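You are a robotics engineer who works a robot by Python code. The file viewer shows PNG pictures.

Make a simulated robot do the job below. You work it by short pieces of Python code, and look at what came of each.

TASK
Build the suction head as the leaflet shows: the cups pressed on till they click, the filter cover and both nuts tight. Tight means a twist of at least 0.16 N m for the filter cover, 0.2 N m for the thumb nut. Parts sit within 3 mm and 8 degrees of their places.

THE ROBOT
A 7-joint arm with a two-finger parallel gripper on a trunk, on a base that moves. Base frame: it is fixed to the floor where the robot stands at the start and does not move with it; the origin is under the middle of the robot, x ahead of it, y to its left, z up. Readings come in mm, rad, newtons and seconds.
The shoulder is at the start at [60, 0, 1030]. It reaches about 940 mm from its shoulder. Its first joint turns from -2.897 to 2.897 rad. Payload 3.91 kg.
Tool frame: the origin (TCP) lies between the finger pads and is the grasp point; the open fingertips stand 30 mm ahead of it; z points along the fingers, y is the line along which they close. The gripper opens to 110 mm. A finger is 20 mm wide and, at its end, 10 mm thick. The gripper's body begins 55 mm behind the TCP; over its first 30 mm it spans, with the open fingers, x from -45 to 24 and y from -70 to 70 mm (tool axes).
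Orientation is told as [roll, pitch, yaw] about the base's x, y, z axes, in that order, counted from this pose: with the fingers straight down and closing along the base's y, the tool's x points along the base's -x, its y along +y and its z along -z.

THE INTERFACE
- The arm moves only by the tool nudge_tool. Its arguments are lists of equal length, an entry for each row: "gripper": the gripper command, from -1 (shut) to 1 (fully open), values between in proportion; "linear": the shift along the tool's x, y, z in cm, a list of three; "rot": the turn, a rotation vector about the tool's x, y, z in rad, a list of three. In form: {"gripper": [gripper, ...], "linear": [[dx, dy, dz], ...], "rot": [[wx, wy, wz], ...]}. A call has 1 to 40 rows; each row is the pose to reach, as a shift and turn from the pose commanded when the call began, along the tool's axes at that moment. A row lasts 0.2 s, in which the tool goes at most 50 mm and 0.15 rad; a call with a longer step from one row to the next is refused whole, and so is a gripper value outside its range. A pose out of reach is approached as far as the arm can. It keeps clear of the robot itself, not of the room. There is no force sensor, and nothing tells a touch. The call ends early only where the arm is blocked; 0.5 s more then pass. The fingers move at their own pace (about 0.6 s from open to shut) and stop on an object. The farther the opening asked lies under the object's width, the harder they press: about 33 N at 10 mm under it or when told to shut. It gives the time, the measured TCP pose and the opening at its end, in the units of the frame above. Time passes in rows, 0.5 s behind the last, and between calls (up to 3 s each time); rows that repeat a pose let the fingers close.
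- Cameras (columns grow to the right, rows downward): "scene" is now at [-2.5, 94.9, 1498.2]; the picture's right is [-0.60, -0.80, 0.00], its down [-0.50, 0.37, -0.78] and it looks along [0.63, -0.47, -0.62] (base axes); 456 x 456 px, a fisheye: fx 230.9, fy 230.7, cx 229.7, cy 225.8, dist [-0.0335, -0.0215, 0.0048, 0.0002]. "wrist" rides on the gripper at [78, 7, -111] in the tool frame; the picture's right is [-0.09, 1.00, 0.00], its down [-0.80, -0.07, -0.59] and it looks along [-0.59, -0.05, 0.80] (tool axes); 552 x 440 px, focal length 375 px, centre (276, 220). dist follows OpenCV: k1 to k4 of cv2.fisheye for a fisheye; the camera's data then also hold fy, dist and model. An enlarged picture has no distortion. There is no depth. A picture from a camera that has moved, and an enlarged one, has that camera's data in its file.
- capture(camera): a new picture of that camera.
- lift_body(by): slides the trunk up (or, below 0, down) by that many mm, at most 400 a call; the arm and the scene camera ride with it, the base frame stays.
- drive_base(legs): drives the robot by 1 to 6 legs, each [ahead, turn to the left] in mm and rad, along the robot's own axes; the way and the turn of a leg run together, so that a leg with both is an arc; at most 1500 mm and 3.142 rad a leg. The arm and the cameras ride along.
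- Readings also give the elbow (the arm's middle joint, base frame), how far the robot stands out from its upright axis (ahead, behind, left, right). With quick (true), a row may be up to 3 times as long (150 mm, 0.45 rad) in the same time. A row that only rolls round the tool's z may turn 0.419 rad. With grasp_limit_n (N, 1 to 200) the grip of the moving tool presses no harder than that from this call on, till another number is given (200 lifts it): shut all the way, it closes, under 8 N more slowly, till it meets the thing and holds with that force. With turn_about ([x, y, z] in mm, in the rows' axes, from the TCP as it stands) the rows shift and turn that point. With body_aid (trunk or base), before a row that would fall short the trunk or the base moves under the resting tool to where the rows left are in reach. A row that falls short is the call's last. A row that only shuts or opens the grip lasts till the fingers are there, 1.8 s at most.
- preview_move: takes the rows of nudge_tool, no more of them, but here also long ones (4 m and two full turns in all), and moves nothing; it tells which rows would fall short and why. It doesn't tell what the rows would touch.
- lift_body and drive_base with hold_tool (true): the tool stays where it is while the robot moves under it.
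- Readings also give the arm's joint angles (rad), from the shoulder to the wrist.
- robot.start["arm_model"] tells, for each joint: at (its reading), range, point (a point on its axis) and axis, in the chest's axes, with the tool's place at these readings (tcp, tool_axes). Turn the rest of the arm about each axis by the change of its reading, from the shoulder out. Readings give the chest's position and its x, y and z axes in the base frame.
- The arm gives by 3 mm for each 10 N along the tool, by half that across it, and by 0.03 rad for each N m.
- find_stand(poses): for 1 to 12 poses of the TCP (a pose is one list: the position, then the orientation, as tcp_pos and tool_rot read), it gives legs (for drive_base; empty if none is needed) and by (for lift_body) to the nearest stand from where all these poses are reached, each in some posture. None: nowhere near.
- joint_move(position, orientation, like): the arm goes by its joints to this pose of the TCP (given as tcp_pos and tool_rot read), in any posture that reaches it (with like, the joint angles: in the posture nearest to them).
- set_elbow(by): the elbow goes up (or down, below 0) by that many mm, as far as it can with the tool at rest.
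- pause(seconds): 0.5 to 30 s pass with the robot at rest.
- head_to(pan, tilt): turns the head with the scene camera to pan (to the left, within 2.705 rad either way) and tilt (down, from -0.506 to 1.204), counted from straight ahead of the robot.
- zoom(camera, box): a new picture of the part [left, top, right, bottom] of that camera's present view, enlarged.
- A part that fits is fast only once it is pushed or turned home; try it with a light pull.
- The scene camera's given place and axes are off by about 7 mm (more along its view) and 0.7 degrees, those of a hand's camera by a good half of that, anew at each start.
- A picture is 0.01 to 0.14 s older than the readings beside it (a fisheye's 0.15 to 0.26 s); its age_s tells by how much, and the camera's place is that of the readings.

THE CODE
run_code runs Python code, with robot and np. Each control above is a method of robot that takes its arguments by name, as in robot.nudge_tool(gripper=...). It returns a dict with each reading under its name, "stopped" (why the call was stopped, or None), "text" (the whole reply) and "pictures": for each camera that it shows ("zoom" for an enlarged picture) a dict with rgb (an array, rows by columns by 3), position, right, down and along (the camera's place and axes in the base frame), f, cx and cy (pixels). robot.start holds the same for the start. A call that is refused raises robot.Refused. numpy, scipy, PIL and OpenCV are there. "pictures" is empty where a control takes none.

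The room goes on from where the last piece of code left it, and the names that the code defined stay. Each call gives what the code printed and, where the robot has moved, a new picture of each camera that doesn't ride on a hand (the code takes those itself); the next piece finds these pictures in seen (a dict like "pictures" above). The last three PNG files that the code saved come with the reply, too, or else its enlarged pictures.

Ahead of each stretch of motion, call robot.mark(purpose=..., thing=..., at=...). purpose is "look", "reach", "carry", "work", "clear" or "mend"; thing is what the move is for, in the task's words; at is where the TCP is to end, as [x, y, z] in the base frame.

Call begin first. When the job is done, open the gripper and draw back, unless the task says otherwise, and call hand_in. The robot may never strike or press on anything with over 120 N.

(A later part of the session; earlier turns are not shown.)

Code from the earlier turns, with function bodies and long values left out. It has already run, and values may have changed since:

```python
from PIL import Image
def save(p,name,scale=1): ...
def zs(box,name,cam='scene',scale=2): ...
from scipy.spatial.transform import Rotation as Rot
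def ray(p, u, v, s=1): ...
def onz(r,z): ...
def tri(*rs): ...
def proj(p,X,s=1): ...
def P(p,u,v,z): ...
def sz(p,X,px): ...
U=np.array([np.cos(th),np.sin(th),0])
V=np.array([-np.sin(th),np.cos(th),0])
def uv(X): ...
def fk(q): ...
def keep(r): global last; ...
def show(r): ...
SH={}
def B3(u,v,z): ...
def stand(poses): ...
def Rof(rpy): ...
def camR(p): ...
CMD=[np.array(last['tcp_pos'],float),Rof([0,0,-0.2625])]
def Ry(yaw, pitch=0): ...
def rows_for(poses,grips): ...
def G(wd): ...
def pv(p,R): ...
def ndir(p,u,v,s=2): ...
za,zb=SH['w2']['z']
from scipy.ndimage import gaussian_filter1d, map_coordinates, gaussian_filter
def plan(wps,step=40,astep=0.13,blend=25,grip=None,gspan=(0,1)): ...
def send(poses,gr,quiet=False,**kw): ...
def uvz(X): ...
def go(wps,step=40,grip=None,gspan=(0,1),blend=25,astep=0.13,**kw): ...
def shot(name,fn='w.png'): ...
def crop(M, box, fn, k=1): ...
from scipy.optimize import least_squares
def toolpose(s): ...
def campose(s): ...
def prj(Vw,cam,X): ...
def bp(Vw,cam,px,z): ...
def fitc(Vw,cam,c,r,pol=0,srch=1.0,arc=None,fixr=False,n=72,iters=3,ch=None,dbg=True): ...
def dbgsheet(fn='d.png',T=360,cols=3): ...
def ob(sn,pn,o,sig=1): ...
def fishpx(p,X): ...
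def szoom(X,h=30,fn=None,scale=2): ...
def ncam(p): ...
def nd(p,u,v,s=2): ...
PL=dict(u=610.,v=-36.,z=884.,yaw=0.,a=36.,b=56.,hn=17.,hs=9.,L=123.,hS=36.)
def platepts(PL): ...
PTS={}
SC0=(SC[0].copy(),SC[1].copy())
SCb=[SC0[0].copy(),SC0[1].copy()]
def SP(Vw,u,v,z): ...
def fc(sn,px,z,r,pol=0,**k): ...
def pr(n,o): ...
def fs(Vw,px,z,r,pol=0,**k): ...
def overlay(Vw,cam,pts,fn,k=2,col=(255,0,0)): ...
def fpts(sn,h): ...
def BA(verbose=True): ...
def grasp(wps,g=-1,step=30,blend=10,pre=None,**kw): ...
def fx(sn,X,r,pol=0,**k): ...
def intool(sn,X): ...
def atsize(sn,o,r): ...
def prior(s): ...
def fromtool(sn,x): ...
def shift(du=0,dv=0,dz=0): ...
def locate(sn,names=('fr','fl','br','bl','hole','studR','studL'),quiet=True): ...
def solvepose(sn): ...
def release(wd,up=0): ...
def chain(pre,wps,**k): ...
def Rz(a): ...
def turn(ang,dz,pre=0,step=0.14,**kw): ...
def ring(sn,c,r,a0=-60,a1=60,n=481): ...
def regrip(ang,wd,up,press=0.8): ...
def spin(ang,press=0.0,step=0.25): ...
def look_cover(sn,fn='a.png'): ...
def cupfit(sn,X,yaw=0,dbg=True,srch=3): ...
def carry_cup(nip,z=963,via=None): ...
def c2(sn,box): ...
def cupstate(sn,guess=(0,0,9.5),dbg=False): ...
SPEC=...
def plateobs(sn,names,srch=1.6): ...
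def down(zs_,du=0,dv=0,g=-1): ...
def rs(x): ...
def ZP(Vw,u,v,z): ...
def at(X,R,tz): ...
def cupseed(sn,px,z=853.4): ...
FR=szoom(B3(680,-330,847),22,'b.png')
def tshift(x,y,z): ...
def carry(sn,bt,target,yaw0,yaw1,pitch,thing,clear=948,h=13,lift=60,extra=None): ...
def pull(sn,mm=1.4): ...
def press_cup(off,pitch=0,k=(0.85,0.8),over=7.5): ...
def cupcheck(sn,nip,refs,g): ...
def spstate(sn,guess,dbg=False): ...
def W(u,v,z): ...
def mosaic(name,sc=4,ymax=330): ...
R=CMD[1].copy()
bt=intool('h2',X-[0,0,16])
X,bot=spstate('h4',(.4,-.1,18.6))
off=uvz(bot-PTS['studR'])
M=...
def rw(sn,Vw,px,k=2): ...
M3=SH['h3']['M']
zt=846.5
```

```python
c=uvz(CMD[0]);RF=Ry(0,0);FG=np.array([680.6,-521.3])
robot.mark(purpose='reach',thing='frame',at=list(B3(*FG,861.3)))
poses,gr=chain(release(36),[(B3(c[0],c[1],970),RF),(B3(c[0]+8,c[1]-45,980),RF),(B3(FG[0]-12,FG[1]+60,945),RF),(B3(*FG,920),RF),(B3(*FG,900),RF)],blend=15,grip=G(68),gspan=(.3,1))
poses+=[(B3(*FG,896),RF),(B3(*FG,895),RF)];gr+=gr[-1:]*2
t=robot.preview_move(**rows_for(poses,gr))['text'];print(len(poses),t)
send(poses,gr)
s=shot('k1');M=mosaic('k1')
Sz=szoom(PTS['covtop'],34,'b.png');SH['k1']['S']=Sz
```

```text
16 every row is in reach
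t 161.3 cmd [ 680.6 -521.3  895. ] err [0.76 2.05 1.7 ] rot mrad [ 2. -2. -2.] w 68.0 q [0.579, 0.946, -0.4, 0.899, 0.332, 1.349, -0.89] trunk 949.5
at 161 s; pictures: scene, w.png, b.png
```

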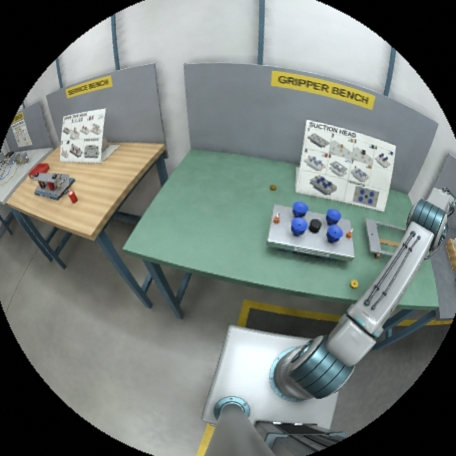

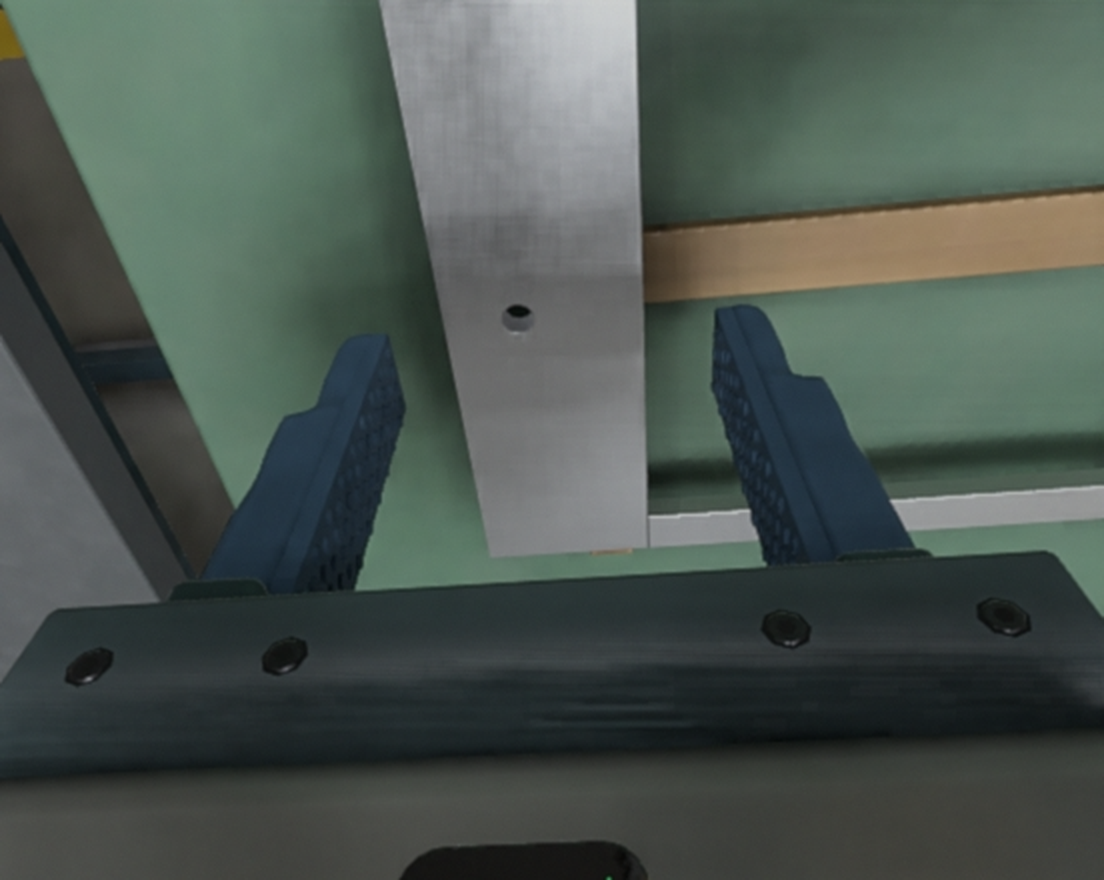

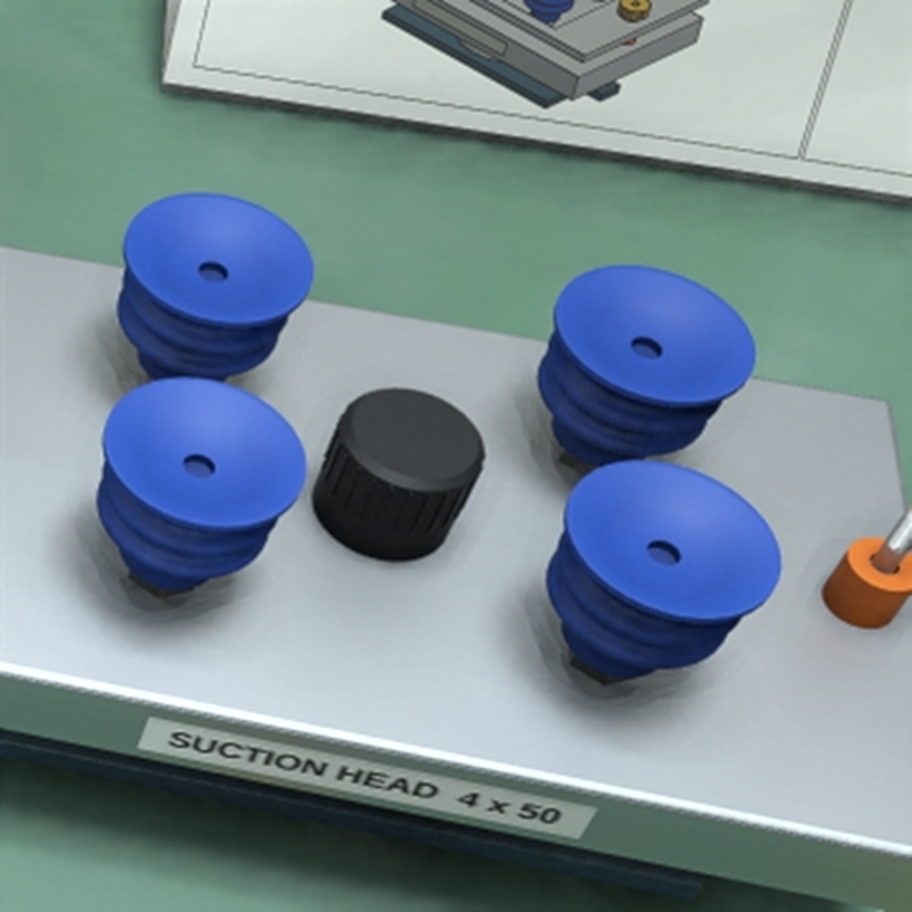

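```python
SCrel=(SCb[0]-SC0[0],SCb[1]@SC0[1].T)
def scenecal(views,names):
    c0=ncam(views[0]);cm=(c0[0]+SCrel[0],SCrel[1]@c0[1]);cm0=cm;obs=[]
    spec=dict(SPEC)
    for it,sr in enumerate([2.5,0.8]):
        obs=[]
        for Vw in views:
            for n in names:
                r,pol,arc=spec[n];px=prj(Vw,cm,PTS[n])[0];m=r*Vw['f']/600+4
                if not(m<px[0]<456-m and m<px[1]<456-m): continue
                if arc:
                    d=uvz(cm[0]-PTS[n]);a=np.degrees(np.arctan2(d[1],d[0]));arc=(a-85,a+85) if arc=='near' else (a+110,a+250)
                o=fitc(Vw,cm,PTS[n],r,pol,srch=sr if r>3 else min(sr,1.0),arc=arc,dbg=False,fixr=bool(arc))
                if o['inl']>0.8 and abs(o['r']-r)<0.25 and (it or r>3): obs.append((n,o['d']))
        def res(x,lab=False):
            c=(cm0[0]+x[:3],Rot.from_rotvec(x[3:]/1000).as_matrix()@cm0[1]);out=[]
            for n,d in obs: q=(PTS[n]-c[0])@c[1];out.append((q[:2]/q[2]-d)/0.0002)
            return c if lab else np.r_[np.concatenate(out),x[:3]/2,x[3:]/2]
        o=least_squares(res,np.zeros(6),loss='soft_l1',f_scale=1.5);cm=res(o.x,True)
    print('scene cal',o.x,[(n,np.round(o.fun[2*i:2*i+2],1).tolist()) for i,(n,_) in enumerate(obs)])
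    return cm
Vs=[szoom(B3(610,50,915),20),szoom(B3(610,-120,915),20)]
SC2=scenecal(Vs,['h_bl','h_br','h_fl','h_fr','studL','studR','covtop'])
def edgepts(Vw,cam,P0,P1,srch=1.5,n=25,pol=0):
    """edge points near a 3D segment; gives rays' normalised coordinates"""
    im=Vw['rgb'].astype(float);X=P0+np.linspace(0,1,n)[:,None]*(P1-P0);px=prj(Vw,cam,X)
    t=px[-1]-px[0];t/=np.linalg.norm(t);nn=np.array([-t[1],t[0]]);out=[]
    for Xi,p in zip(X,px):
        w=srch*Vw['f']/np.linalg.norm(Xi-cam[0])+2.5
        if not(w+3<p[0]<im.shape[1]-w-3 and w+3<p[1]<im.shape[0]-w-3): continue
        ts=np.arange(-w,w,0.33);pr_=0
        for k in (-2,0,2):
            q=p+k*t+ts[:,None]*nn-0.5
            pr_=pr_+np.stack([map_coordinates(im[:,:,c],[q[:,1],q[:,0]],order=1) for c in range(3)],-1)/3
        g=np.linalg.norm(gaussian_filter1d(pr_,2.5,axis=0,order=1,mode='nearest'),axis=1);g[:4]=0;g[-4:]=0;i=g.argmax()
        if g[i]<0.8: continue
        e=p+nn*(ts[i]+0.33*np.clip(.5*(g[i-1]-g[i+1])/(g[i-1]-2*g[i]+g[i+1]-1e-9),-.5,.5))
        out.append(e)
    return np.array(out).reshape(-1,2)
s=SH['k1'];cm=campose(s);M=s['M'];zt=847.3
h=pr('holeR',fc('k1',(518,319),zt,3.7,0,srch=1.0))
for nm,a,b in [('outer',(-40,-18),(70,-18)),('inner',(-40,30),(60,30)),('far',(80,-15),(80,8)),('far',(80,33),(80,55)),('far',(80,105),(80,160))]:
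    e=edgepts(M,cm,h['c']+B3(*a,0),h['c']+B3(*b,0));X=np.array([uvz(x-h['c']) for x in bp(M,cm,e,zt)]);print(nm,X[:4].mean(0),X[-4:].mean(0))
print('hole in tool',intool('k1',h['c']))
FL=szoom(B3(680,-290,847),18,'b.png');overlay(FL,SC2,[B3(680.6+a,-405.5+b,zt) for a,b in [(-80,140),(80,140),(0,122),(-67,92),(67,92)]],'b.png')
dbgsheet()
```

```text
scene cal [ 0.05  0.41  0.01 -0.52  0.34 -0.46] [('h_bl', [0.0, 0.5]), ('h_fl', [-0.4, 0.2]), ('studL', [0.3, -0.4]), ('h_br', [-0.1, 0.0]), ('h_fr', [-0.3, -0.2]), ('studR', [0.4, -0.1])]
holeR [ 680.51 -528.25  847.3 ] d=7.63 med=0.07 inl=0.74
outer [-33.14 -17.84   0.  ] [ 63.09 -17.77   0.  ]
inner [-33.77  29.71   0.  ] [53.76 30.08  0.  ]
far [ 79.54 -13.52   0.  ] [79.56  6.58  0.  ]
far [79.61 34.36  0.  ] [79.6  53.59  0.  ]
far [ 79.65 110.64   0.  ] [ 79.6  156.42   0.  ]
hole in tool [ 0.67 -8.73 49.52]
at 161 s; pictures: b.png, d.png
```

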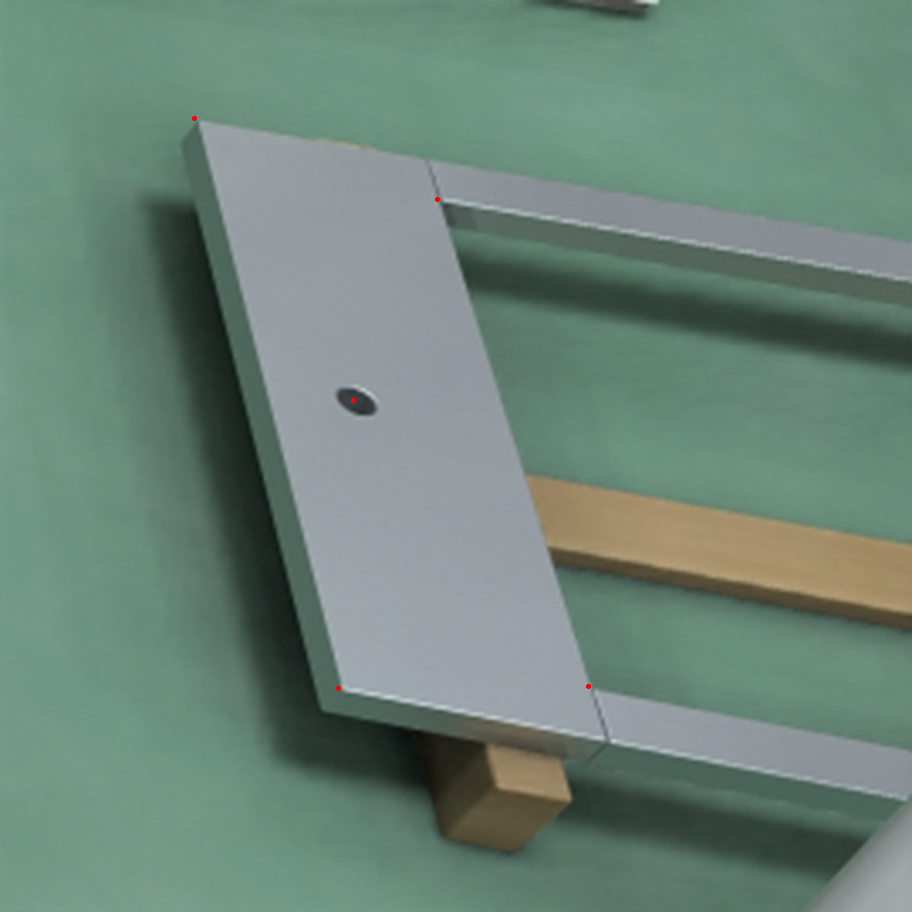

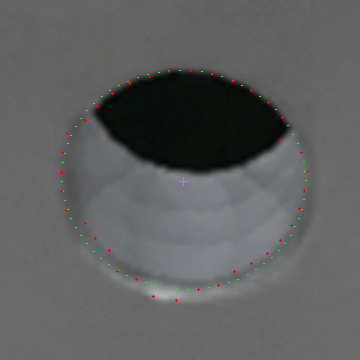

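```python
R=CMD[1].copy()
grasp([(tshift(.4,-2.4,12),R),(tshift(.4,-2.4,34.8),R)],step=18,blend=5)
s=shot('k2',None);M=mosaic('k2')
def holefit(sn,guess,dbg=True):
    o=fx(sn,fromtool(sn,guess),3.75,0,srch=1.5,dbg=False);return fx(sn,o['c'],3.75,0,srch=.5,dbg=dbg)
h=pr('hole',holefit('k2',(0,-6,14)));print(intool('k2',h['c']))
FL2=szoom(B3(680,-290,847),18)
if 44<last['gripper_width']<49:
    robot.mark(purpose='carry',thing='frame',at=list(B3(610.6,-152.4,921)))
    down([-2,-4,-6,-8,-8])
    s=shot('k3');M=mosaic('k3')
    h=pr('hole',holefit('k3',(0,-6,14)));print(intool('k3',h['c']))
    FL3=szoom(B3(680,-290,847),18)
    Image.fromarray(np.hstack([FL2['rgb'],FL3['rgb']])).resize((1368,684)).save('b.png')
dbgsheet()
```

```text
t 163.2 cmd [ 680.2 -523.7  860.2] err [1.72 0.87 1.8 ] rot mrad [ 2. -2. -2.] w 47.7 q [0.569, 0.984, -0.424, 0.935, 0.368, 1.288, -0.915] trunk 949.3
hole [ 680.19 -528.47  848.33] d=7.56 med=0.10 inl=0.62
[ 1.05 -6.04 14.  ]
t 164.3 cmd [ 680.2 -523.7  868.2] err [ 0.41  0.72 -0.6 ] rot mrad [-13.  -1.  -1.] w 47.7 q [0.56, 0.97, -0.431, 0.942, 0.36, 1.283, -0.911] trunk 949.3
hole [ 680.99 -529.62  854.44] d=5.62 med=0.19 inl=0.53
[-0.35 -6.29 14.  ]
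at 164 s; pictures: scene, w.png, b.png, d.png
```

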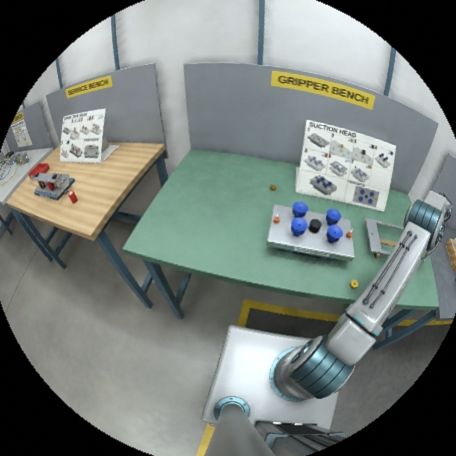

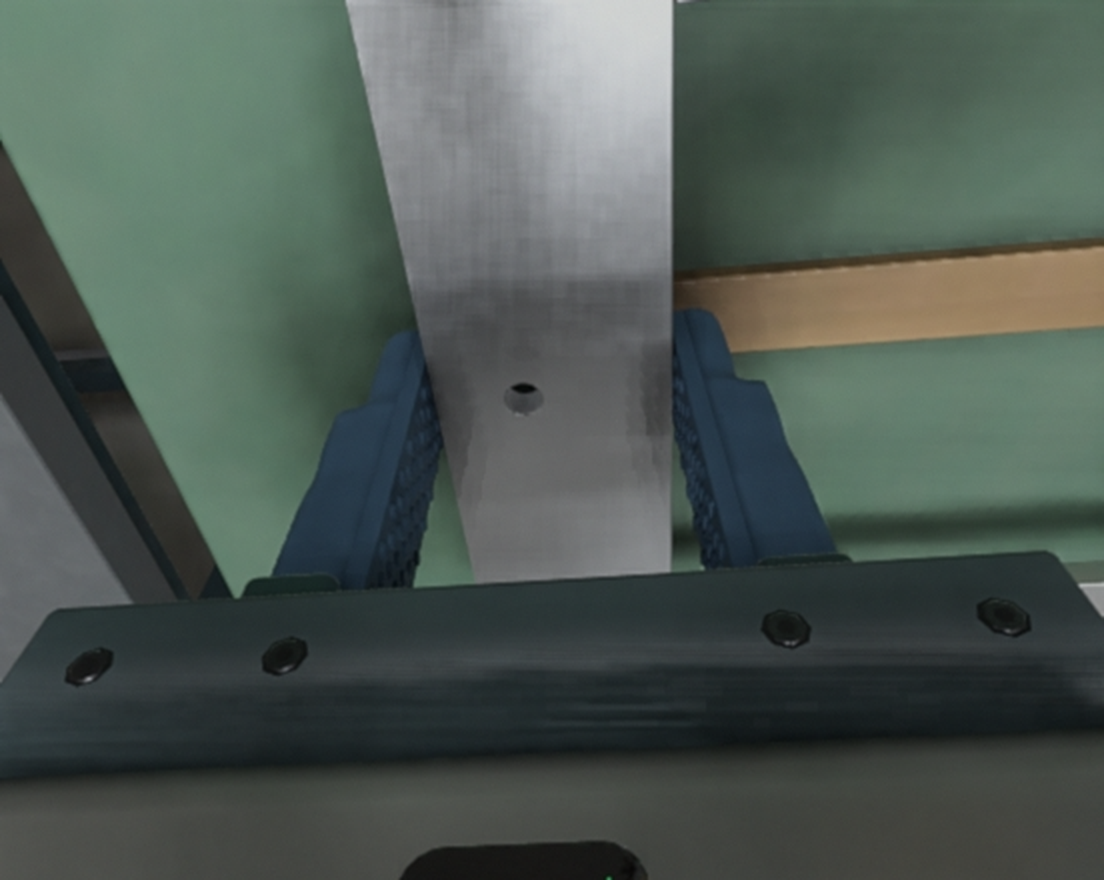

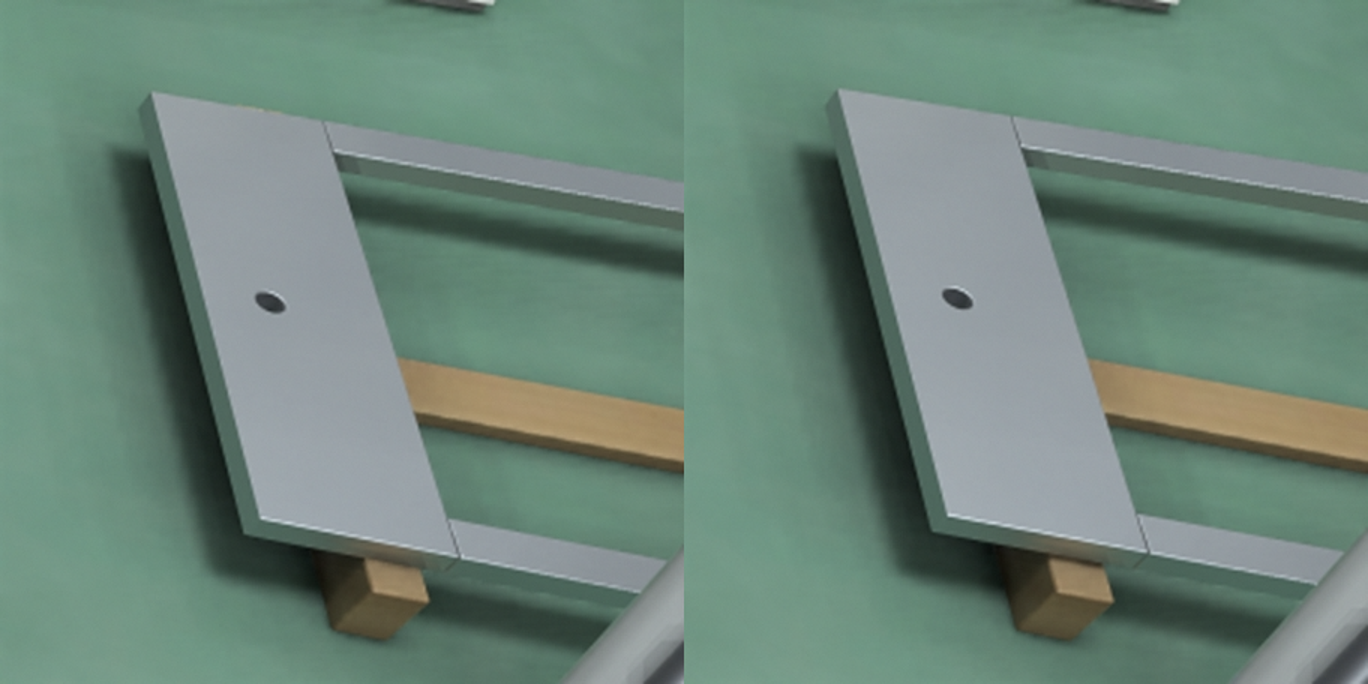

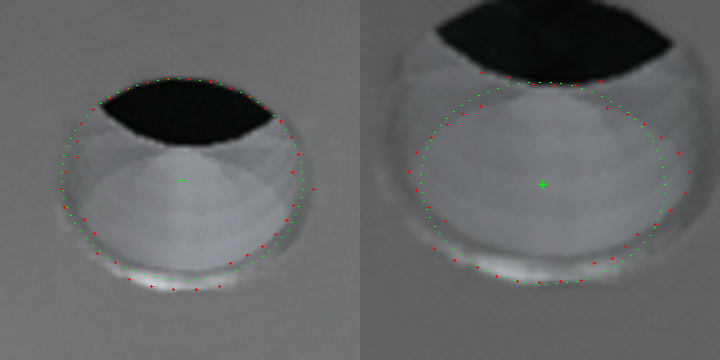

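```python
c=uvz(CMD[0]);RK=Rot.from_rotvec(U*0.0145).as_matrix()@Rz(0.001)@CMD[1]
tg=np.array([610.6+0.6,-158.35+6.0-0.8])
wps=[(B3(c[0]-3,c[1]+5,930),RK),(B3(c[0]-18,c[1]+70,975),RK),(B3(tg[0]+3,tg[1]-25,975),RK),(B3(*tg,972),RK),(B3(*tg,966),RK)]
poses,gr=plan(wps,step=24,blend=22)
poses=[(CMD[0]+[0,0,4],CMD[1].copy())]+poses+[(B3(*tg,963),RK),(B3(*tg,962),RK),(B3(*tg,962),RK)];gr=[-1]*len(poses)
t=robot.preview_move(**rows_for(poses,gr))['text'];print(len(poses),t)
send(poses,gr)
s=shot('k4');M=mosaic('k4')
V1=szoom(B3(610,60,935),22,'a.png');V2=szoom(B3(610,-110,935),24,'b.png')
```

```text
24 every row is in reach
t 170.1 cmd [ 611.2  -153.15  962.  ] err [0.12 2.04 2.3 ] rot mrad [3.5 0.  6. ] w 47.7 q [-0.138, 0.223, -0.401, 1.895, 0.12, 1.047, -0.318] trunk 949.8
at 170 s; pictures: scene, w.png, a.png, b.png
```

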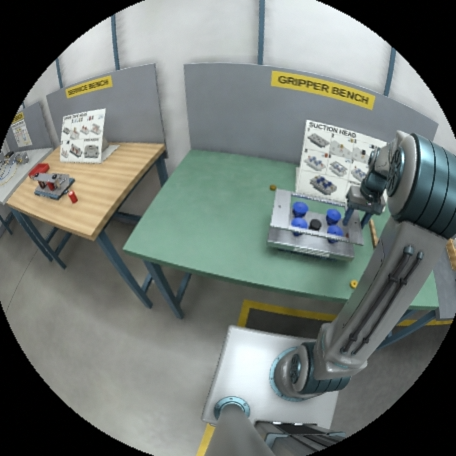

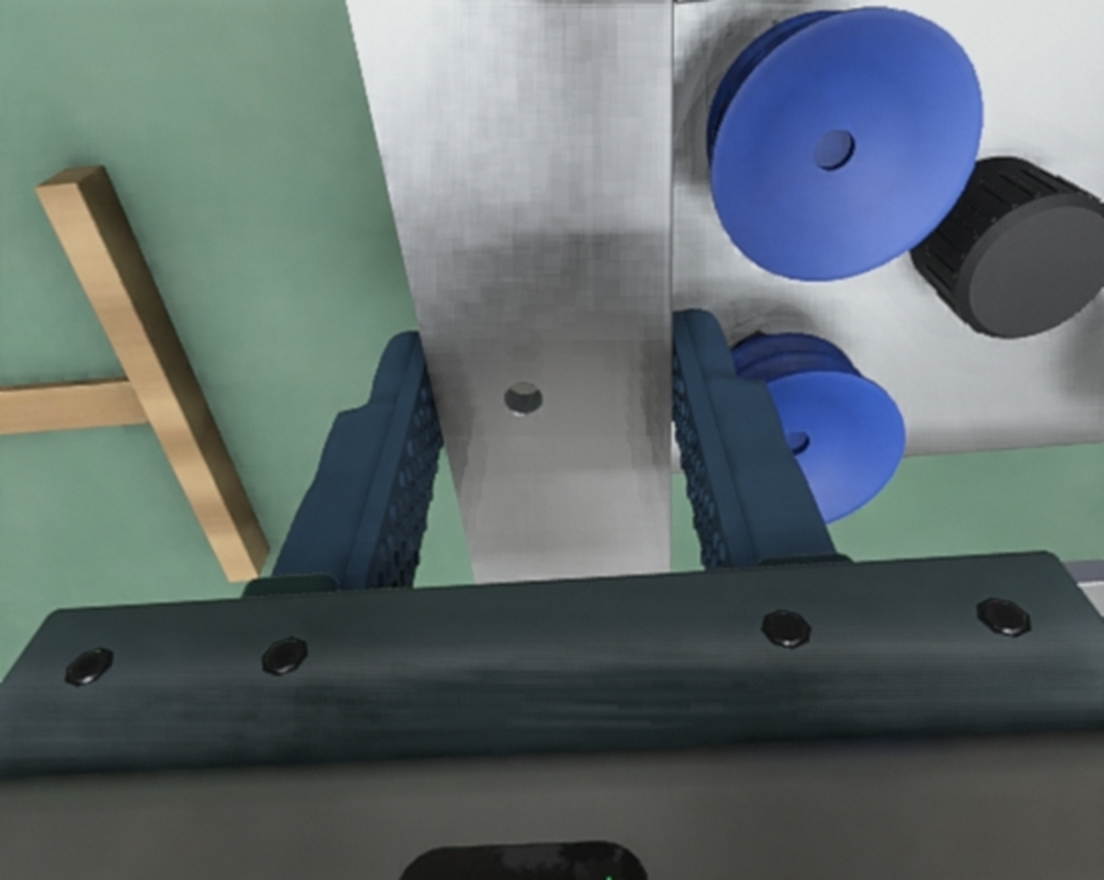

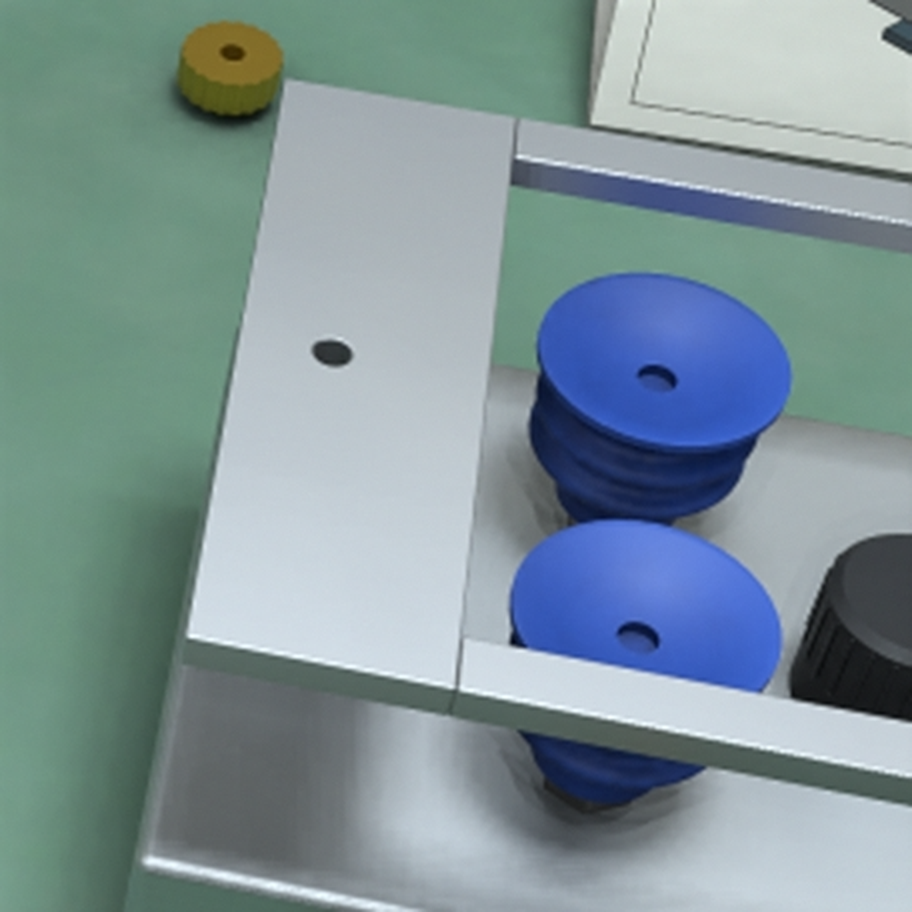

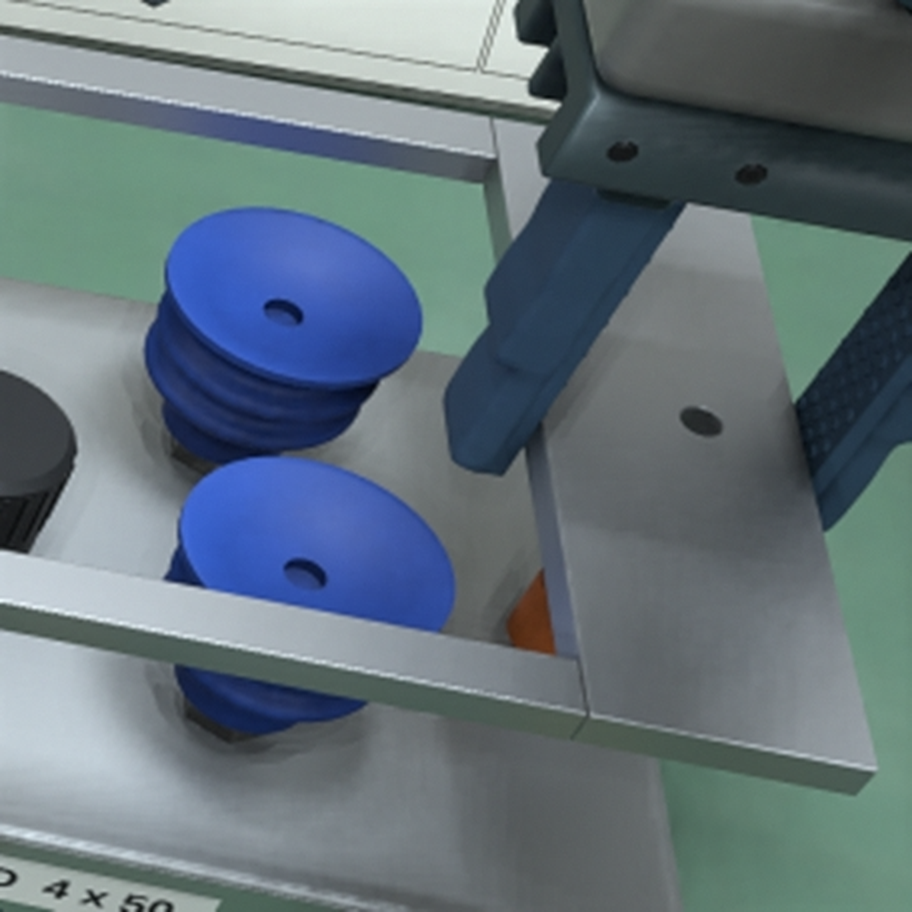

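```python
def framefit(sn,V1,V2,guess,draw=True):
    cmS=scenecal([V1,V2],['h_bl','h_br','h_fl','h_fr'])
    cw=campose(SH[sn]);Mw=SH[sn]['M'];B=np.array([U,V,[0,0,1]]).T
    T=lambda x:(guess+B@x[:3],B@Rot.from_rotvec(x[3:]/1000).as_matrix())
    a,b,ai,bi=79.8,139.85,67.15,92.15
    E=[(V1,cmS,(-70,b),(72,b)),(V1,cmS,(a,96),(a,136)),(V1,cmS,(a,20),(a,86)),(V1,cmS,(-60,bi),(50,bi)),(V1,cmS,(-ai,20),(-ai,86)),(V1,cmS,(-a,96),(-a,136)),(V1,cmS,(-a,10),(-a,86)),
       (V2,cmS,(-74,-b),(-20,-b)),(V2,cmS,(20,-b),(70,-b)),(V2,cmS,(-a,-135),(-a,-96)),(V2,cmS,(-a,-86),(-a,-10)),(V2,cmS,(-ai,-86),(-ai,-10)),(V2,cmS,(a,-86),(a,-10)),
       (Mw,cw,(-55,-b),(-22,-b)),(Mw,cw,(22,-b),(55,-b)),(Mw,cw,(-55,-bi),(-22,-bi)),(Mw,cw,(25,-bi),(55,-bi))]
    x=np.zeros(6)
    for it,sr in enumerate([2.5,1.0,0.5]):
        p,R=T(x);obs=[];dbg=[]
        for Vw,cm,A0,A1 in E:
            e=edgepts(Vw,cm,p+R@np.r_[A0,0],p+R@np.r_[A1,0],srch=sr,n=14)
            if len(e): obs.append((Vw,cm,np.r_[A0,0],np.r_[A1,0],e))
        hs=[]
        for Vw,cm,v in [(V1,cmS,122),(V2,cmS,-122),(Mw,cw,-122)]:
            o=fitc(Vw,cm,p+R@[0,v,0],3.7,1,srch=max(sr,.7),dbg=(it==2 and draw))
            hs.append((cm,np.array([0,v,0.]),o['d'],o['inl']))
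        def res(x,split=False):
            p,R=T(x);out=[]
            for Vw,cm,A0,A1,e in obs:
                q=prj(Vw,cm,np.array([p+R@A0,p+R@A1]));t=q[1]-q[0];t/=np.linalg.norm(t)
                out.append(((e-q[0])@[-t[1],t[0]])*np.linalg.norm(p+R@(A0+A1)/2-cm[0])/Vw['f']/0.35)
            for cm,Xh,d,inl in hs:
                q=(p+R@Xh-cm[0])@cm[1];out.append((q[:2]/q[2]-d)*q[2]/(0.08 if inl>.8 else 0.5))
            return out if split else np.concatenate(out)
        o=least_squares(res,x,loss='cauchy' if it else 'soft_l1',f_scale=1.0);x=o.x
    p,R=T(x);print('edge med',[round(float(np.median(r))*.35,2) for r in res(x,True)[:-3]],'holes',[np.round(r,1) for r in res(x,True)[-3:]])
    hl,hr=p+R@[0,122,-8],p+R@[0,-122,-8]
    print('frame rot mrad',x[3:],'L-stud',uvz(hl-PTS['studL']),'R-stud',uvz(hr-PTS['studR']),'hole R in tool',intool(sn,p+R@[0,-122,0]))
    return p,R,x
locate('k4',('h_fr','h_br','covtop','cup_fr'))
g=fromtool('k4',(1,-6,14))+V*122
fp=framefit('k4',V1,V2,g);dbgsheet()
```

```text
h_fr h_br cup_fr k4 n 3 cost 3.4 pose [ 611.84 -151.12  963.9 ] pose-cmd [0.64 2.03 1.9 ] [ 3.57 -0.31  5.52]
scene cal [-0.42  0.13  0.28  0.21 -0.09 -0.6 ] [('h_bl', [0.0, 0.2]), ('h_fl', [-0.1, -0.3]), ('h_br', [0.0, -0.2]), ('h_fr', [0.0, 0.3])]
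edge med [0.83, -0.01, 0.04, 0.72, 0.12, -0.03, -0.1, 0.0, 0.11, -0.07, 0.05, 0.17, -0.06, -0.6, -0.59, -0.09, 0.01] holes [array([-13.8,  -2.5]), array([ 0.5, -0. ]), array([ -8.4, -10.9])]
frame rot mrad [12.46  2.39  8.31] L-stud [-3.22  1.13 21.86] R-stud [-1.21  1.1  18.82] hole R in tool [ 2.48 -6.44 13.55]
at 170 s; pictures: d.png
```

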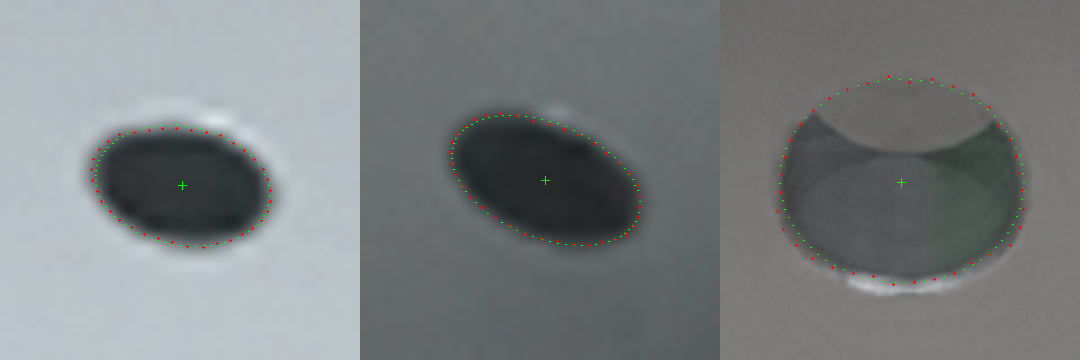

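```python
r=keep(robot.pause(seconds=1.0));print(uvz(np.array(r['tcp_pos'])-CMD[0]))
s=shot('k5',None);M=mosaic('k5')
V1=szoom(B3(610,60,935),22);V2=szoom(B3(610,-110,935),24)
locate('k5',('h_fr','h_br','covtop','cup_fr'))
fp=framefit('k5',V1,V2,fromtool('k5',(1,-6,14))+V*122);dbgsheet()
cmS=scenecal([V1,V2],['h_bl','h_br','h_fl','h_fr'])
for z in (948,949,950,951,952,953):
    oL=fitc(V1,cmS,fp[0]*[1,1,0]+V*122+[0,0,z]+(950-z)*B3(.9,0,0),3.7,1,srch=2,dbg=False);oR=fitc(V2,cmS,fp[0]*[1,1,0]-V*122+[0,0,z]+(950-z)*B3(.9,-.5,0),3.7,1,srch=2,dbg=False)
    oW=fitc(M,campose(s),fromtool('k5',(1+(z-950)*.66,-6,963.9-z)),3.7,1,srch=1,dbg=False)
    print(z,uvz(oL['c']-PTS['studL'])[:2],uvz(oR['c']-PTS['studR'])[:2],uvz(oW['c']-PTS['studR'])[:2])
```

```text
[0.18 1.84 2.3 ]
h_fr h_br cup_fr k5 n 3 cost 3.5 pose [ 611.88 -151.25  963.88] pose-cmd [0.68 1.9  1.88] [ 3.68 -0.35  5.77]
scene cal [-0.3   0.22  0.41  0.34  0.06 -0.6 ] [('h_bl', [0.0, 0.3]), ('h_fl', [-0.1, -0.5]), ('h_br', [0.0, -0.1]), ('h_fr', [0.1, 0.3])]
edge med [-0.06, -0.0, 0.04, -0.36, 0.1, -0.03, -0.12, 0.12, -0.04, -0.11, -0.02, 0.17, -0.06, 0.11, 0.04, -0.11, 0.16] holes [array([0.5, 0.8]), array([ 2. , -0.1]), array([-0.5, -1.9])]
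frame rot mrad [12.18 -0.94  7.96] L-stud [-1.19  1.39 20.34] R-stud [ 0.74  1.35 17.37] hole R in tool [ 0.59 -6.09 14.99]
scene cal [-0.3   0.22  0.41  0.34  0.06 -0.6 ] [('h_bl', [0.0, 0.3]), ('h_fl', [-0.1, -0.5]), ('h_br', [0.0, -0.1]), ('h_fr', [0.1, 0.3])]
948 [2.93 1.16] [1.52 0.97] [1.52 1.2 ]
949 [1.85 1.21] [0.44 1.54] [0.86 1.28]
950 [0.77 1.25] [-0.63  2.12] [0.2  1.37]
951 [-0.31  1.3 ] [-1.71  2.69] [-0.45  1.45]
952 [-1.39  1.34] [-2.79  3.26] [-1.11  1.54]
953 [-2.47  1.39] [-3.86  3.84] [-1.77  1.63]
at 171 s; pictures: scene, d.png
```

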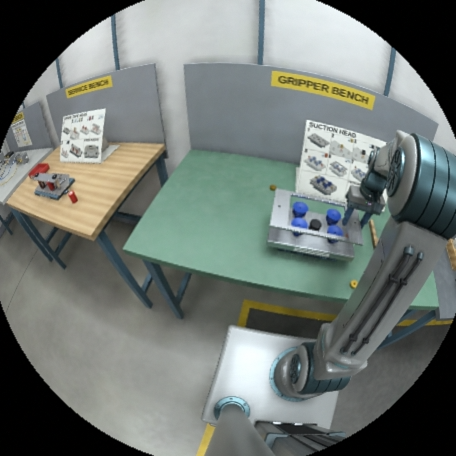

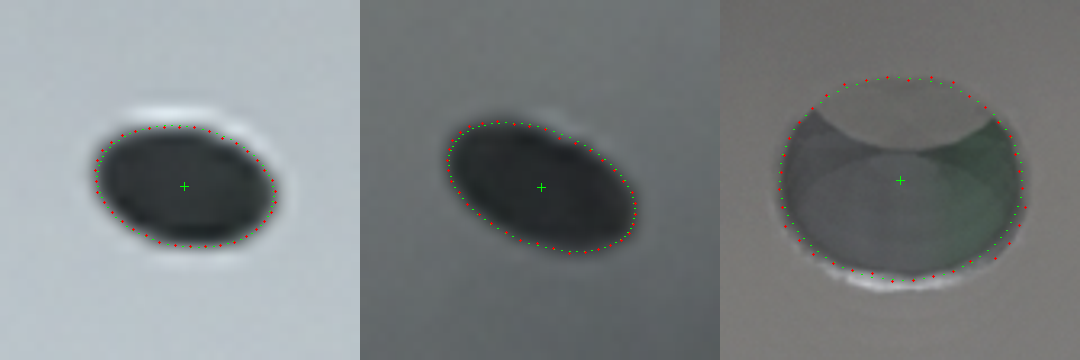

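```python
def fmove(du,dv,zs_,roll=0,yaw=0,hold=2):
    R=CMD[1].copy();n=len(zs_);ps=[]
    for i,z in enumerate(zs_):
        f=min(1,(i+1)/2);ps.append((shift(du*f,dv*f,-z),Rot.from_rotvec((U*roll+np.array([0,0,yaw]))*f/1000).as_matrix()@R))
    ps+=[ps[-1]]*hold
    return send(ps,[-1]*len(ps))
def fmeasure(sn):
    s=shot(sn,None);M=mosaic(sn)
    V1=szoom(B3(610,60,925),22,'a.png');V2=szoom(B3(610,-110,925),24,'b.png')
    locate(sn,('h_fr','h_br','covtop','cup_fr'))
    p,R=toolpose(s);Rf=R@RFT;return framefit(sn,V1,V2,p+R@[0.7,-6.1,15]+Rf@[0,122,0]*[1,1,1],draw=False)
RFT=toolpose(SH['k5'])[1].T@fp[1]
fmove(-0.7,-1.3,[2,6,10,13,14.5],roll=-11,yaw=-7.5)
fp=fmeasure('k6')
```

```text
t 172.5 cmd [ 610.5  -154.45  947.5 ] err [0.58 1.2  1.7 ] rot mrad [ 0.5 -1.   1.5] w 47.7 q [-0.141, 0.237, -0.403, 1.923, 0.113, 1.002, -0.304] trunk 949.8
h_fr h_br cup_fr k6 n 3 cost 3.9 pose [ 610.76 -152.36  948.89] pose-cmd [0.26 2.09 1.39] [ 0.01 -0.89  2.67]
scene cal [ 0.46  0.08 -0.54 -0.62  0.18  0.01] [('h_bl', [0.2, 0.2]), ('h_fl', [-0.2, 0.2]), ('h_br', [0.2, 0.0]), ('h_fr', [-0.2, -0.4])]
edge med [0.08, -0.04, -0.01, -0.24, 0.19, -0.0, 0.02, 0.27, 0.05, -0.13, -0.1, 0.15, 0.03, -0.19, -0.26, 0.33, 0.19] holes [array([-1.4,  0. ]), array([0.8, 0.8]), array([-0.7, 11.3])]
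frame rot mrad [-4.47 -0.43 -2.96] L-stud [ 0.98 -0.12  2.27] R-stud [ 0.24 -0.17  3.36] hole R in tool [-0.09 -6.15 14.1 ]
at 173 s; pictures: scene, a.png, b.png
```

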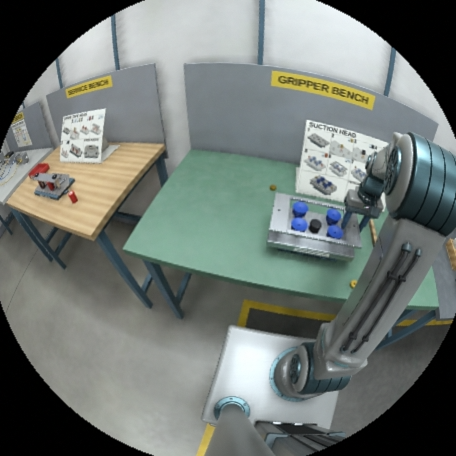

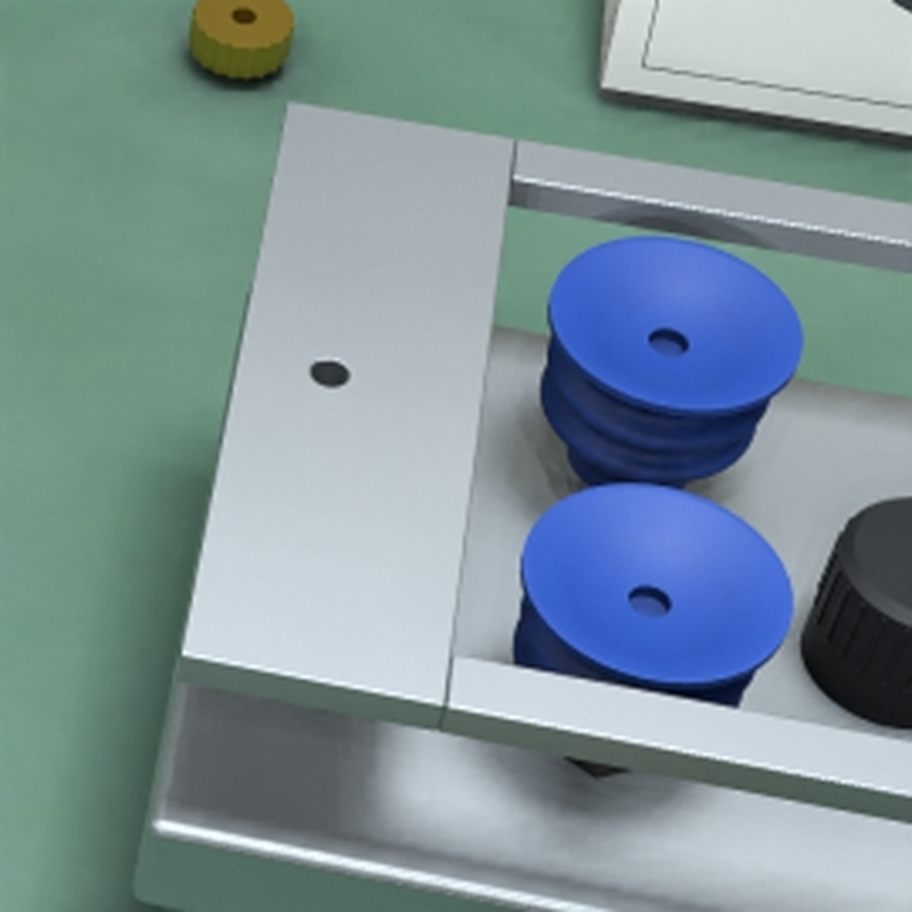

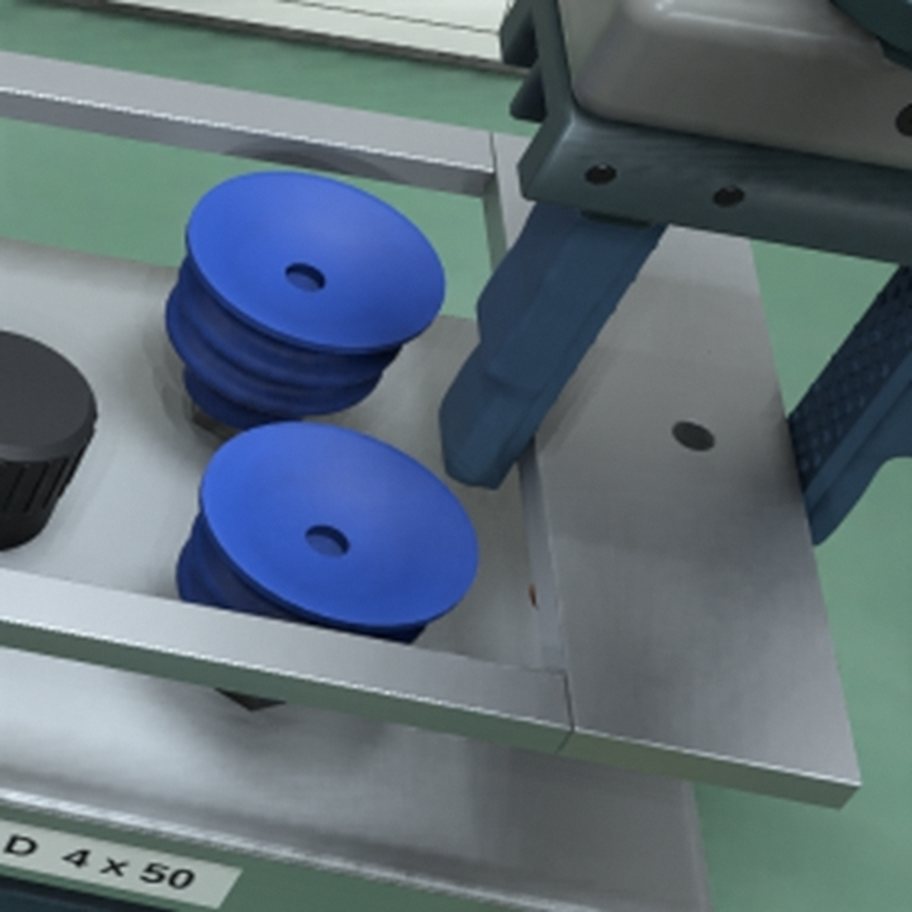

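```python
fmove(0,0.1,[1,2.5,4.5,7,10,12.5],roll=3,yaw=2.5,hold=0)
s=shot('k7',None);M=mosaic('k7');locate('k7',('h_fr','h_br','covtop','cup_fr'))
V1=szoom(B3(610,60,925),22,'a.png');V2=szoom(B3(610,-110,925),24,'b.png')
```

```text
t 174.0 cmd [ 610.5  -154.35  935.  ] err [0.17 1.82 1.3 ] rot mrad [ 0.5 -3.  -1. ] w 47.7 q [-0.133, 0.253, -0.4, 1.943, 0.127, 0.969, -0.319] trunk 949.8
h_fr h_br cup_fr k7 n 3 cost 3.9 pose [ 610.79 -153.24  937.14] pose-cmd [0.29 1.11 2.14] [ 0.3  -3.4  -0.09]
at 174 s; pictures: scene, a.png, b.png
```

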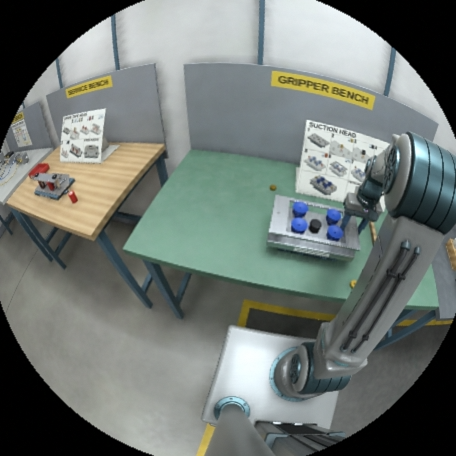

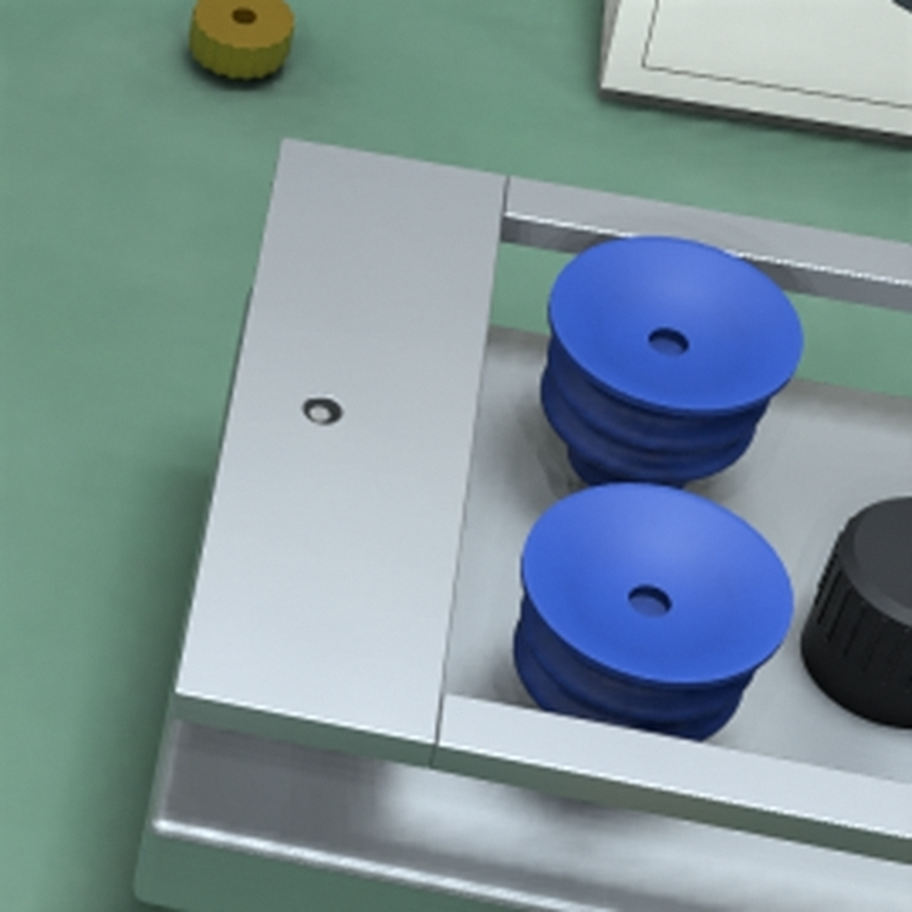

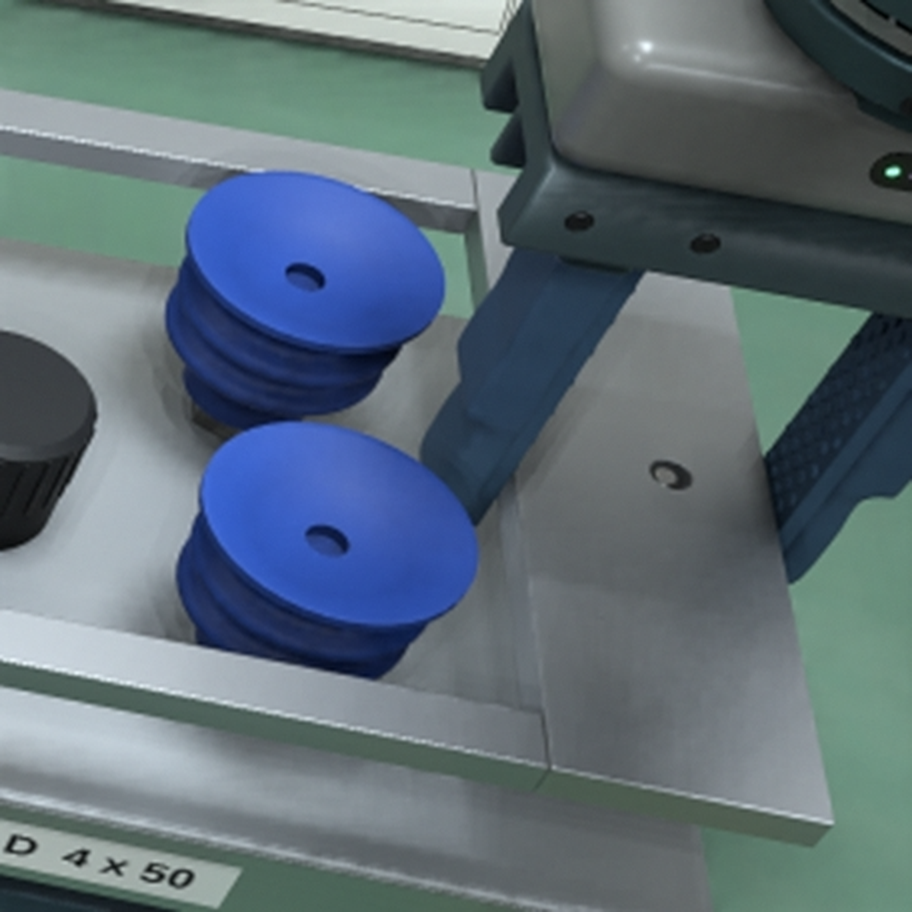

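```python
fmove(0,0.6,[3,7,11,13.5,15,15.6],hold=0)
s=shot('k8',None);M=mosaic('k8');locate('k8',('h_fr','h_br','covtop','cup_fr','studR'))
print('frame top at grip',fromtool('k8',(0.7,-6.1,15))[2]-PL['z'])
V1=szoom(B3(610,60,925),22,'a.png');V2=szoom(B3(610,-110,925),24,'b.png')
cmS=scenecal([V1,V2],['h_bl','h_br','h_fl','h_fr','studL','studR'])
N1=szoom(B3(478,-200,835),16,'c.png')
```

```text
t 175.3 cmd [ 610.5  -153.75  919.4 ] err [-0.75  1.58  1.9 ] rot mrad [ 0.5 -3.  -1. ] w 47.7 q [-0.129, 0.274, -0.394, 1.965, 0.14, 0.927, -0.328] trunk 949.9
h_fr cup_fr studR k8 n 3 cost 2.7 pose [ 610.56 -152.21  921.88] pose-cmd [0.06 1.54 2.48] [ 1.03 -2.82  0.96]
frame top at grip 23.21558384688001
scene cal [ 0.42  0.2  -0.53 -0.97  0.38  0.02] [('h_bl', [0.3, 0.1]), ('h_fl', [-0.2, 0.3]), ('h_br', [-0.0, 0.3]), ('h_fr', [-0.5, -0.4]), ('studR', [0.3, -0.2])]
at 175 s; pictures: scene, a.png, b.png, c.png
```

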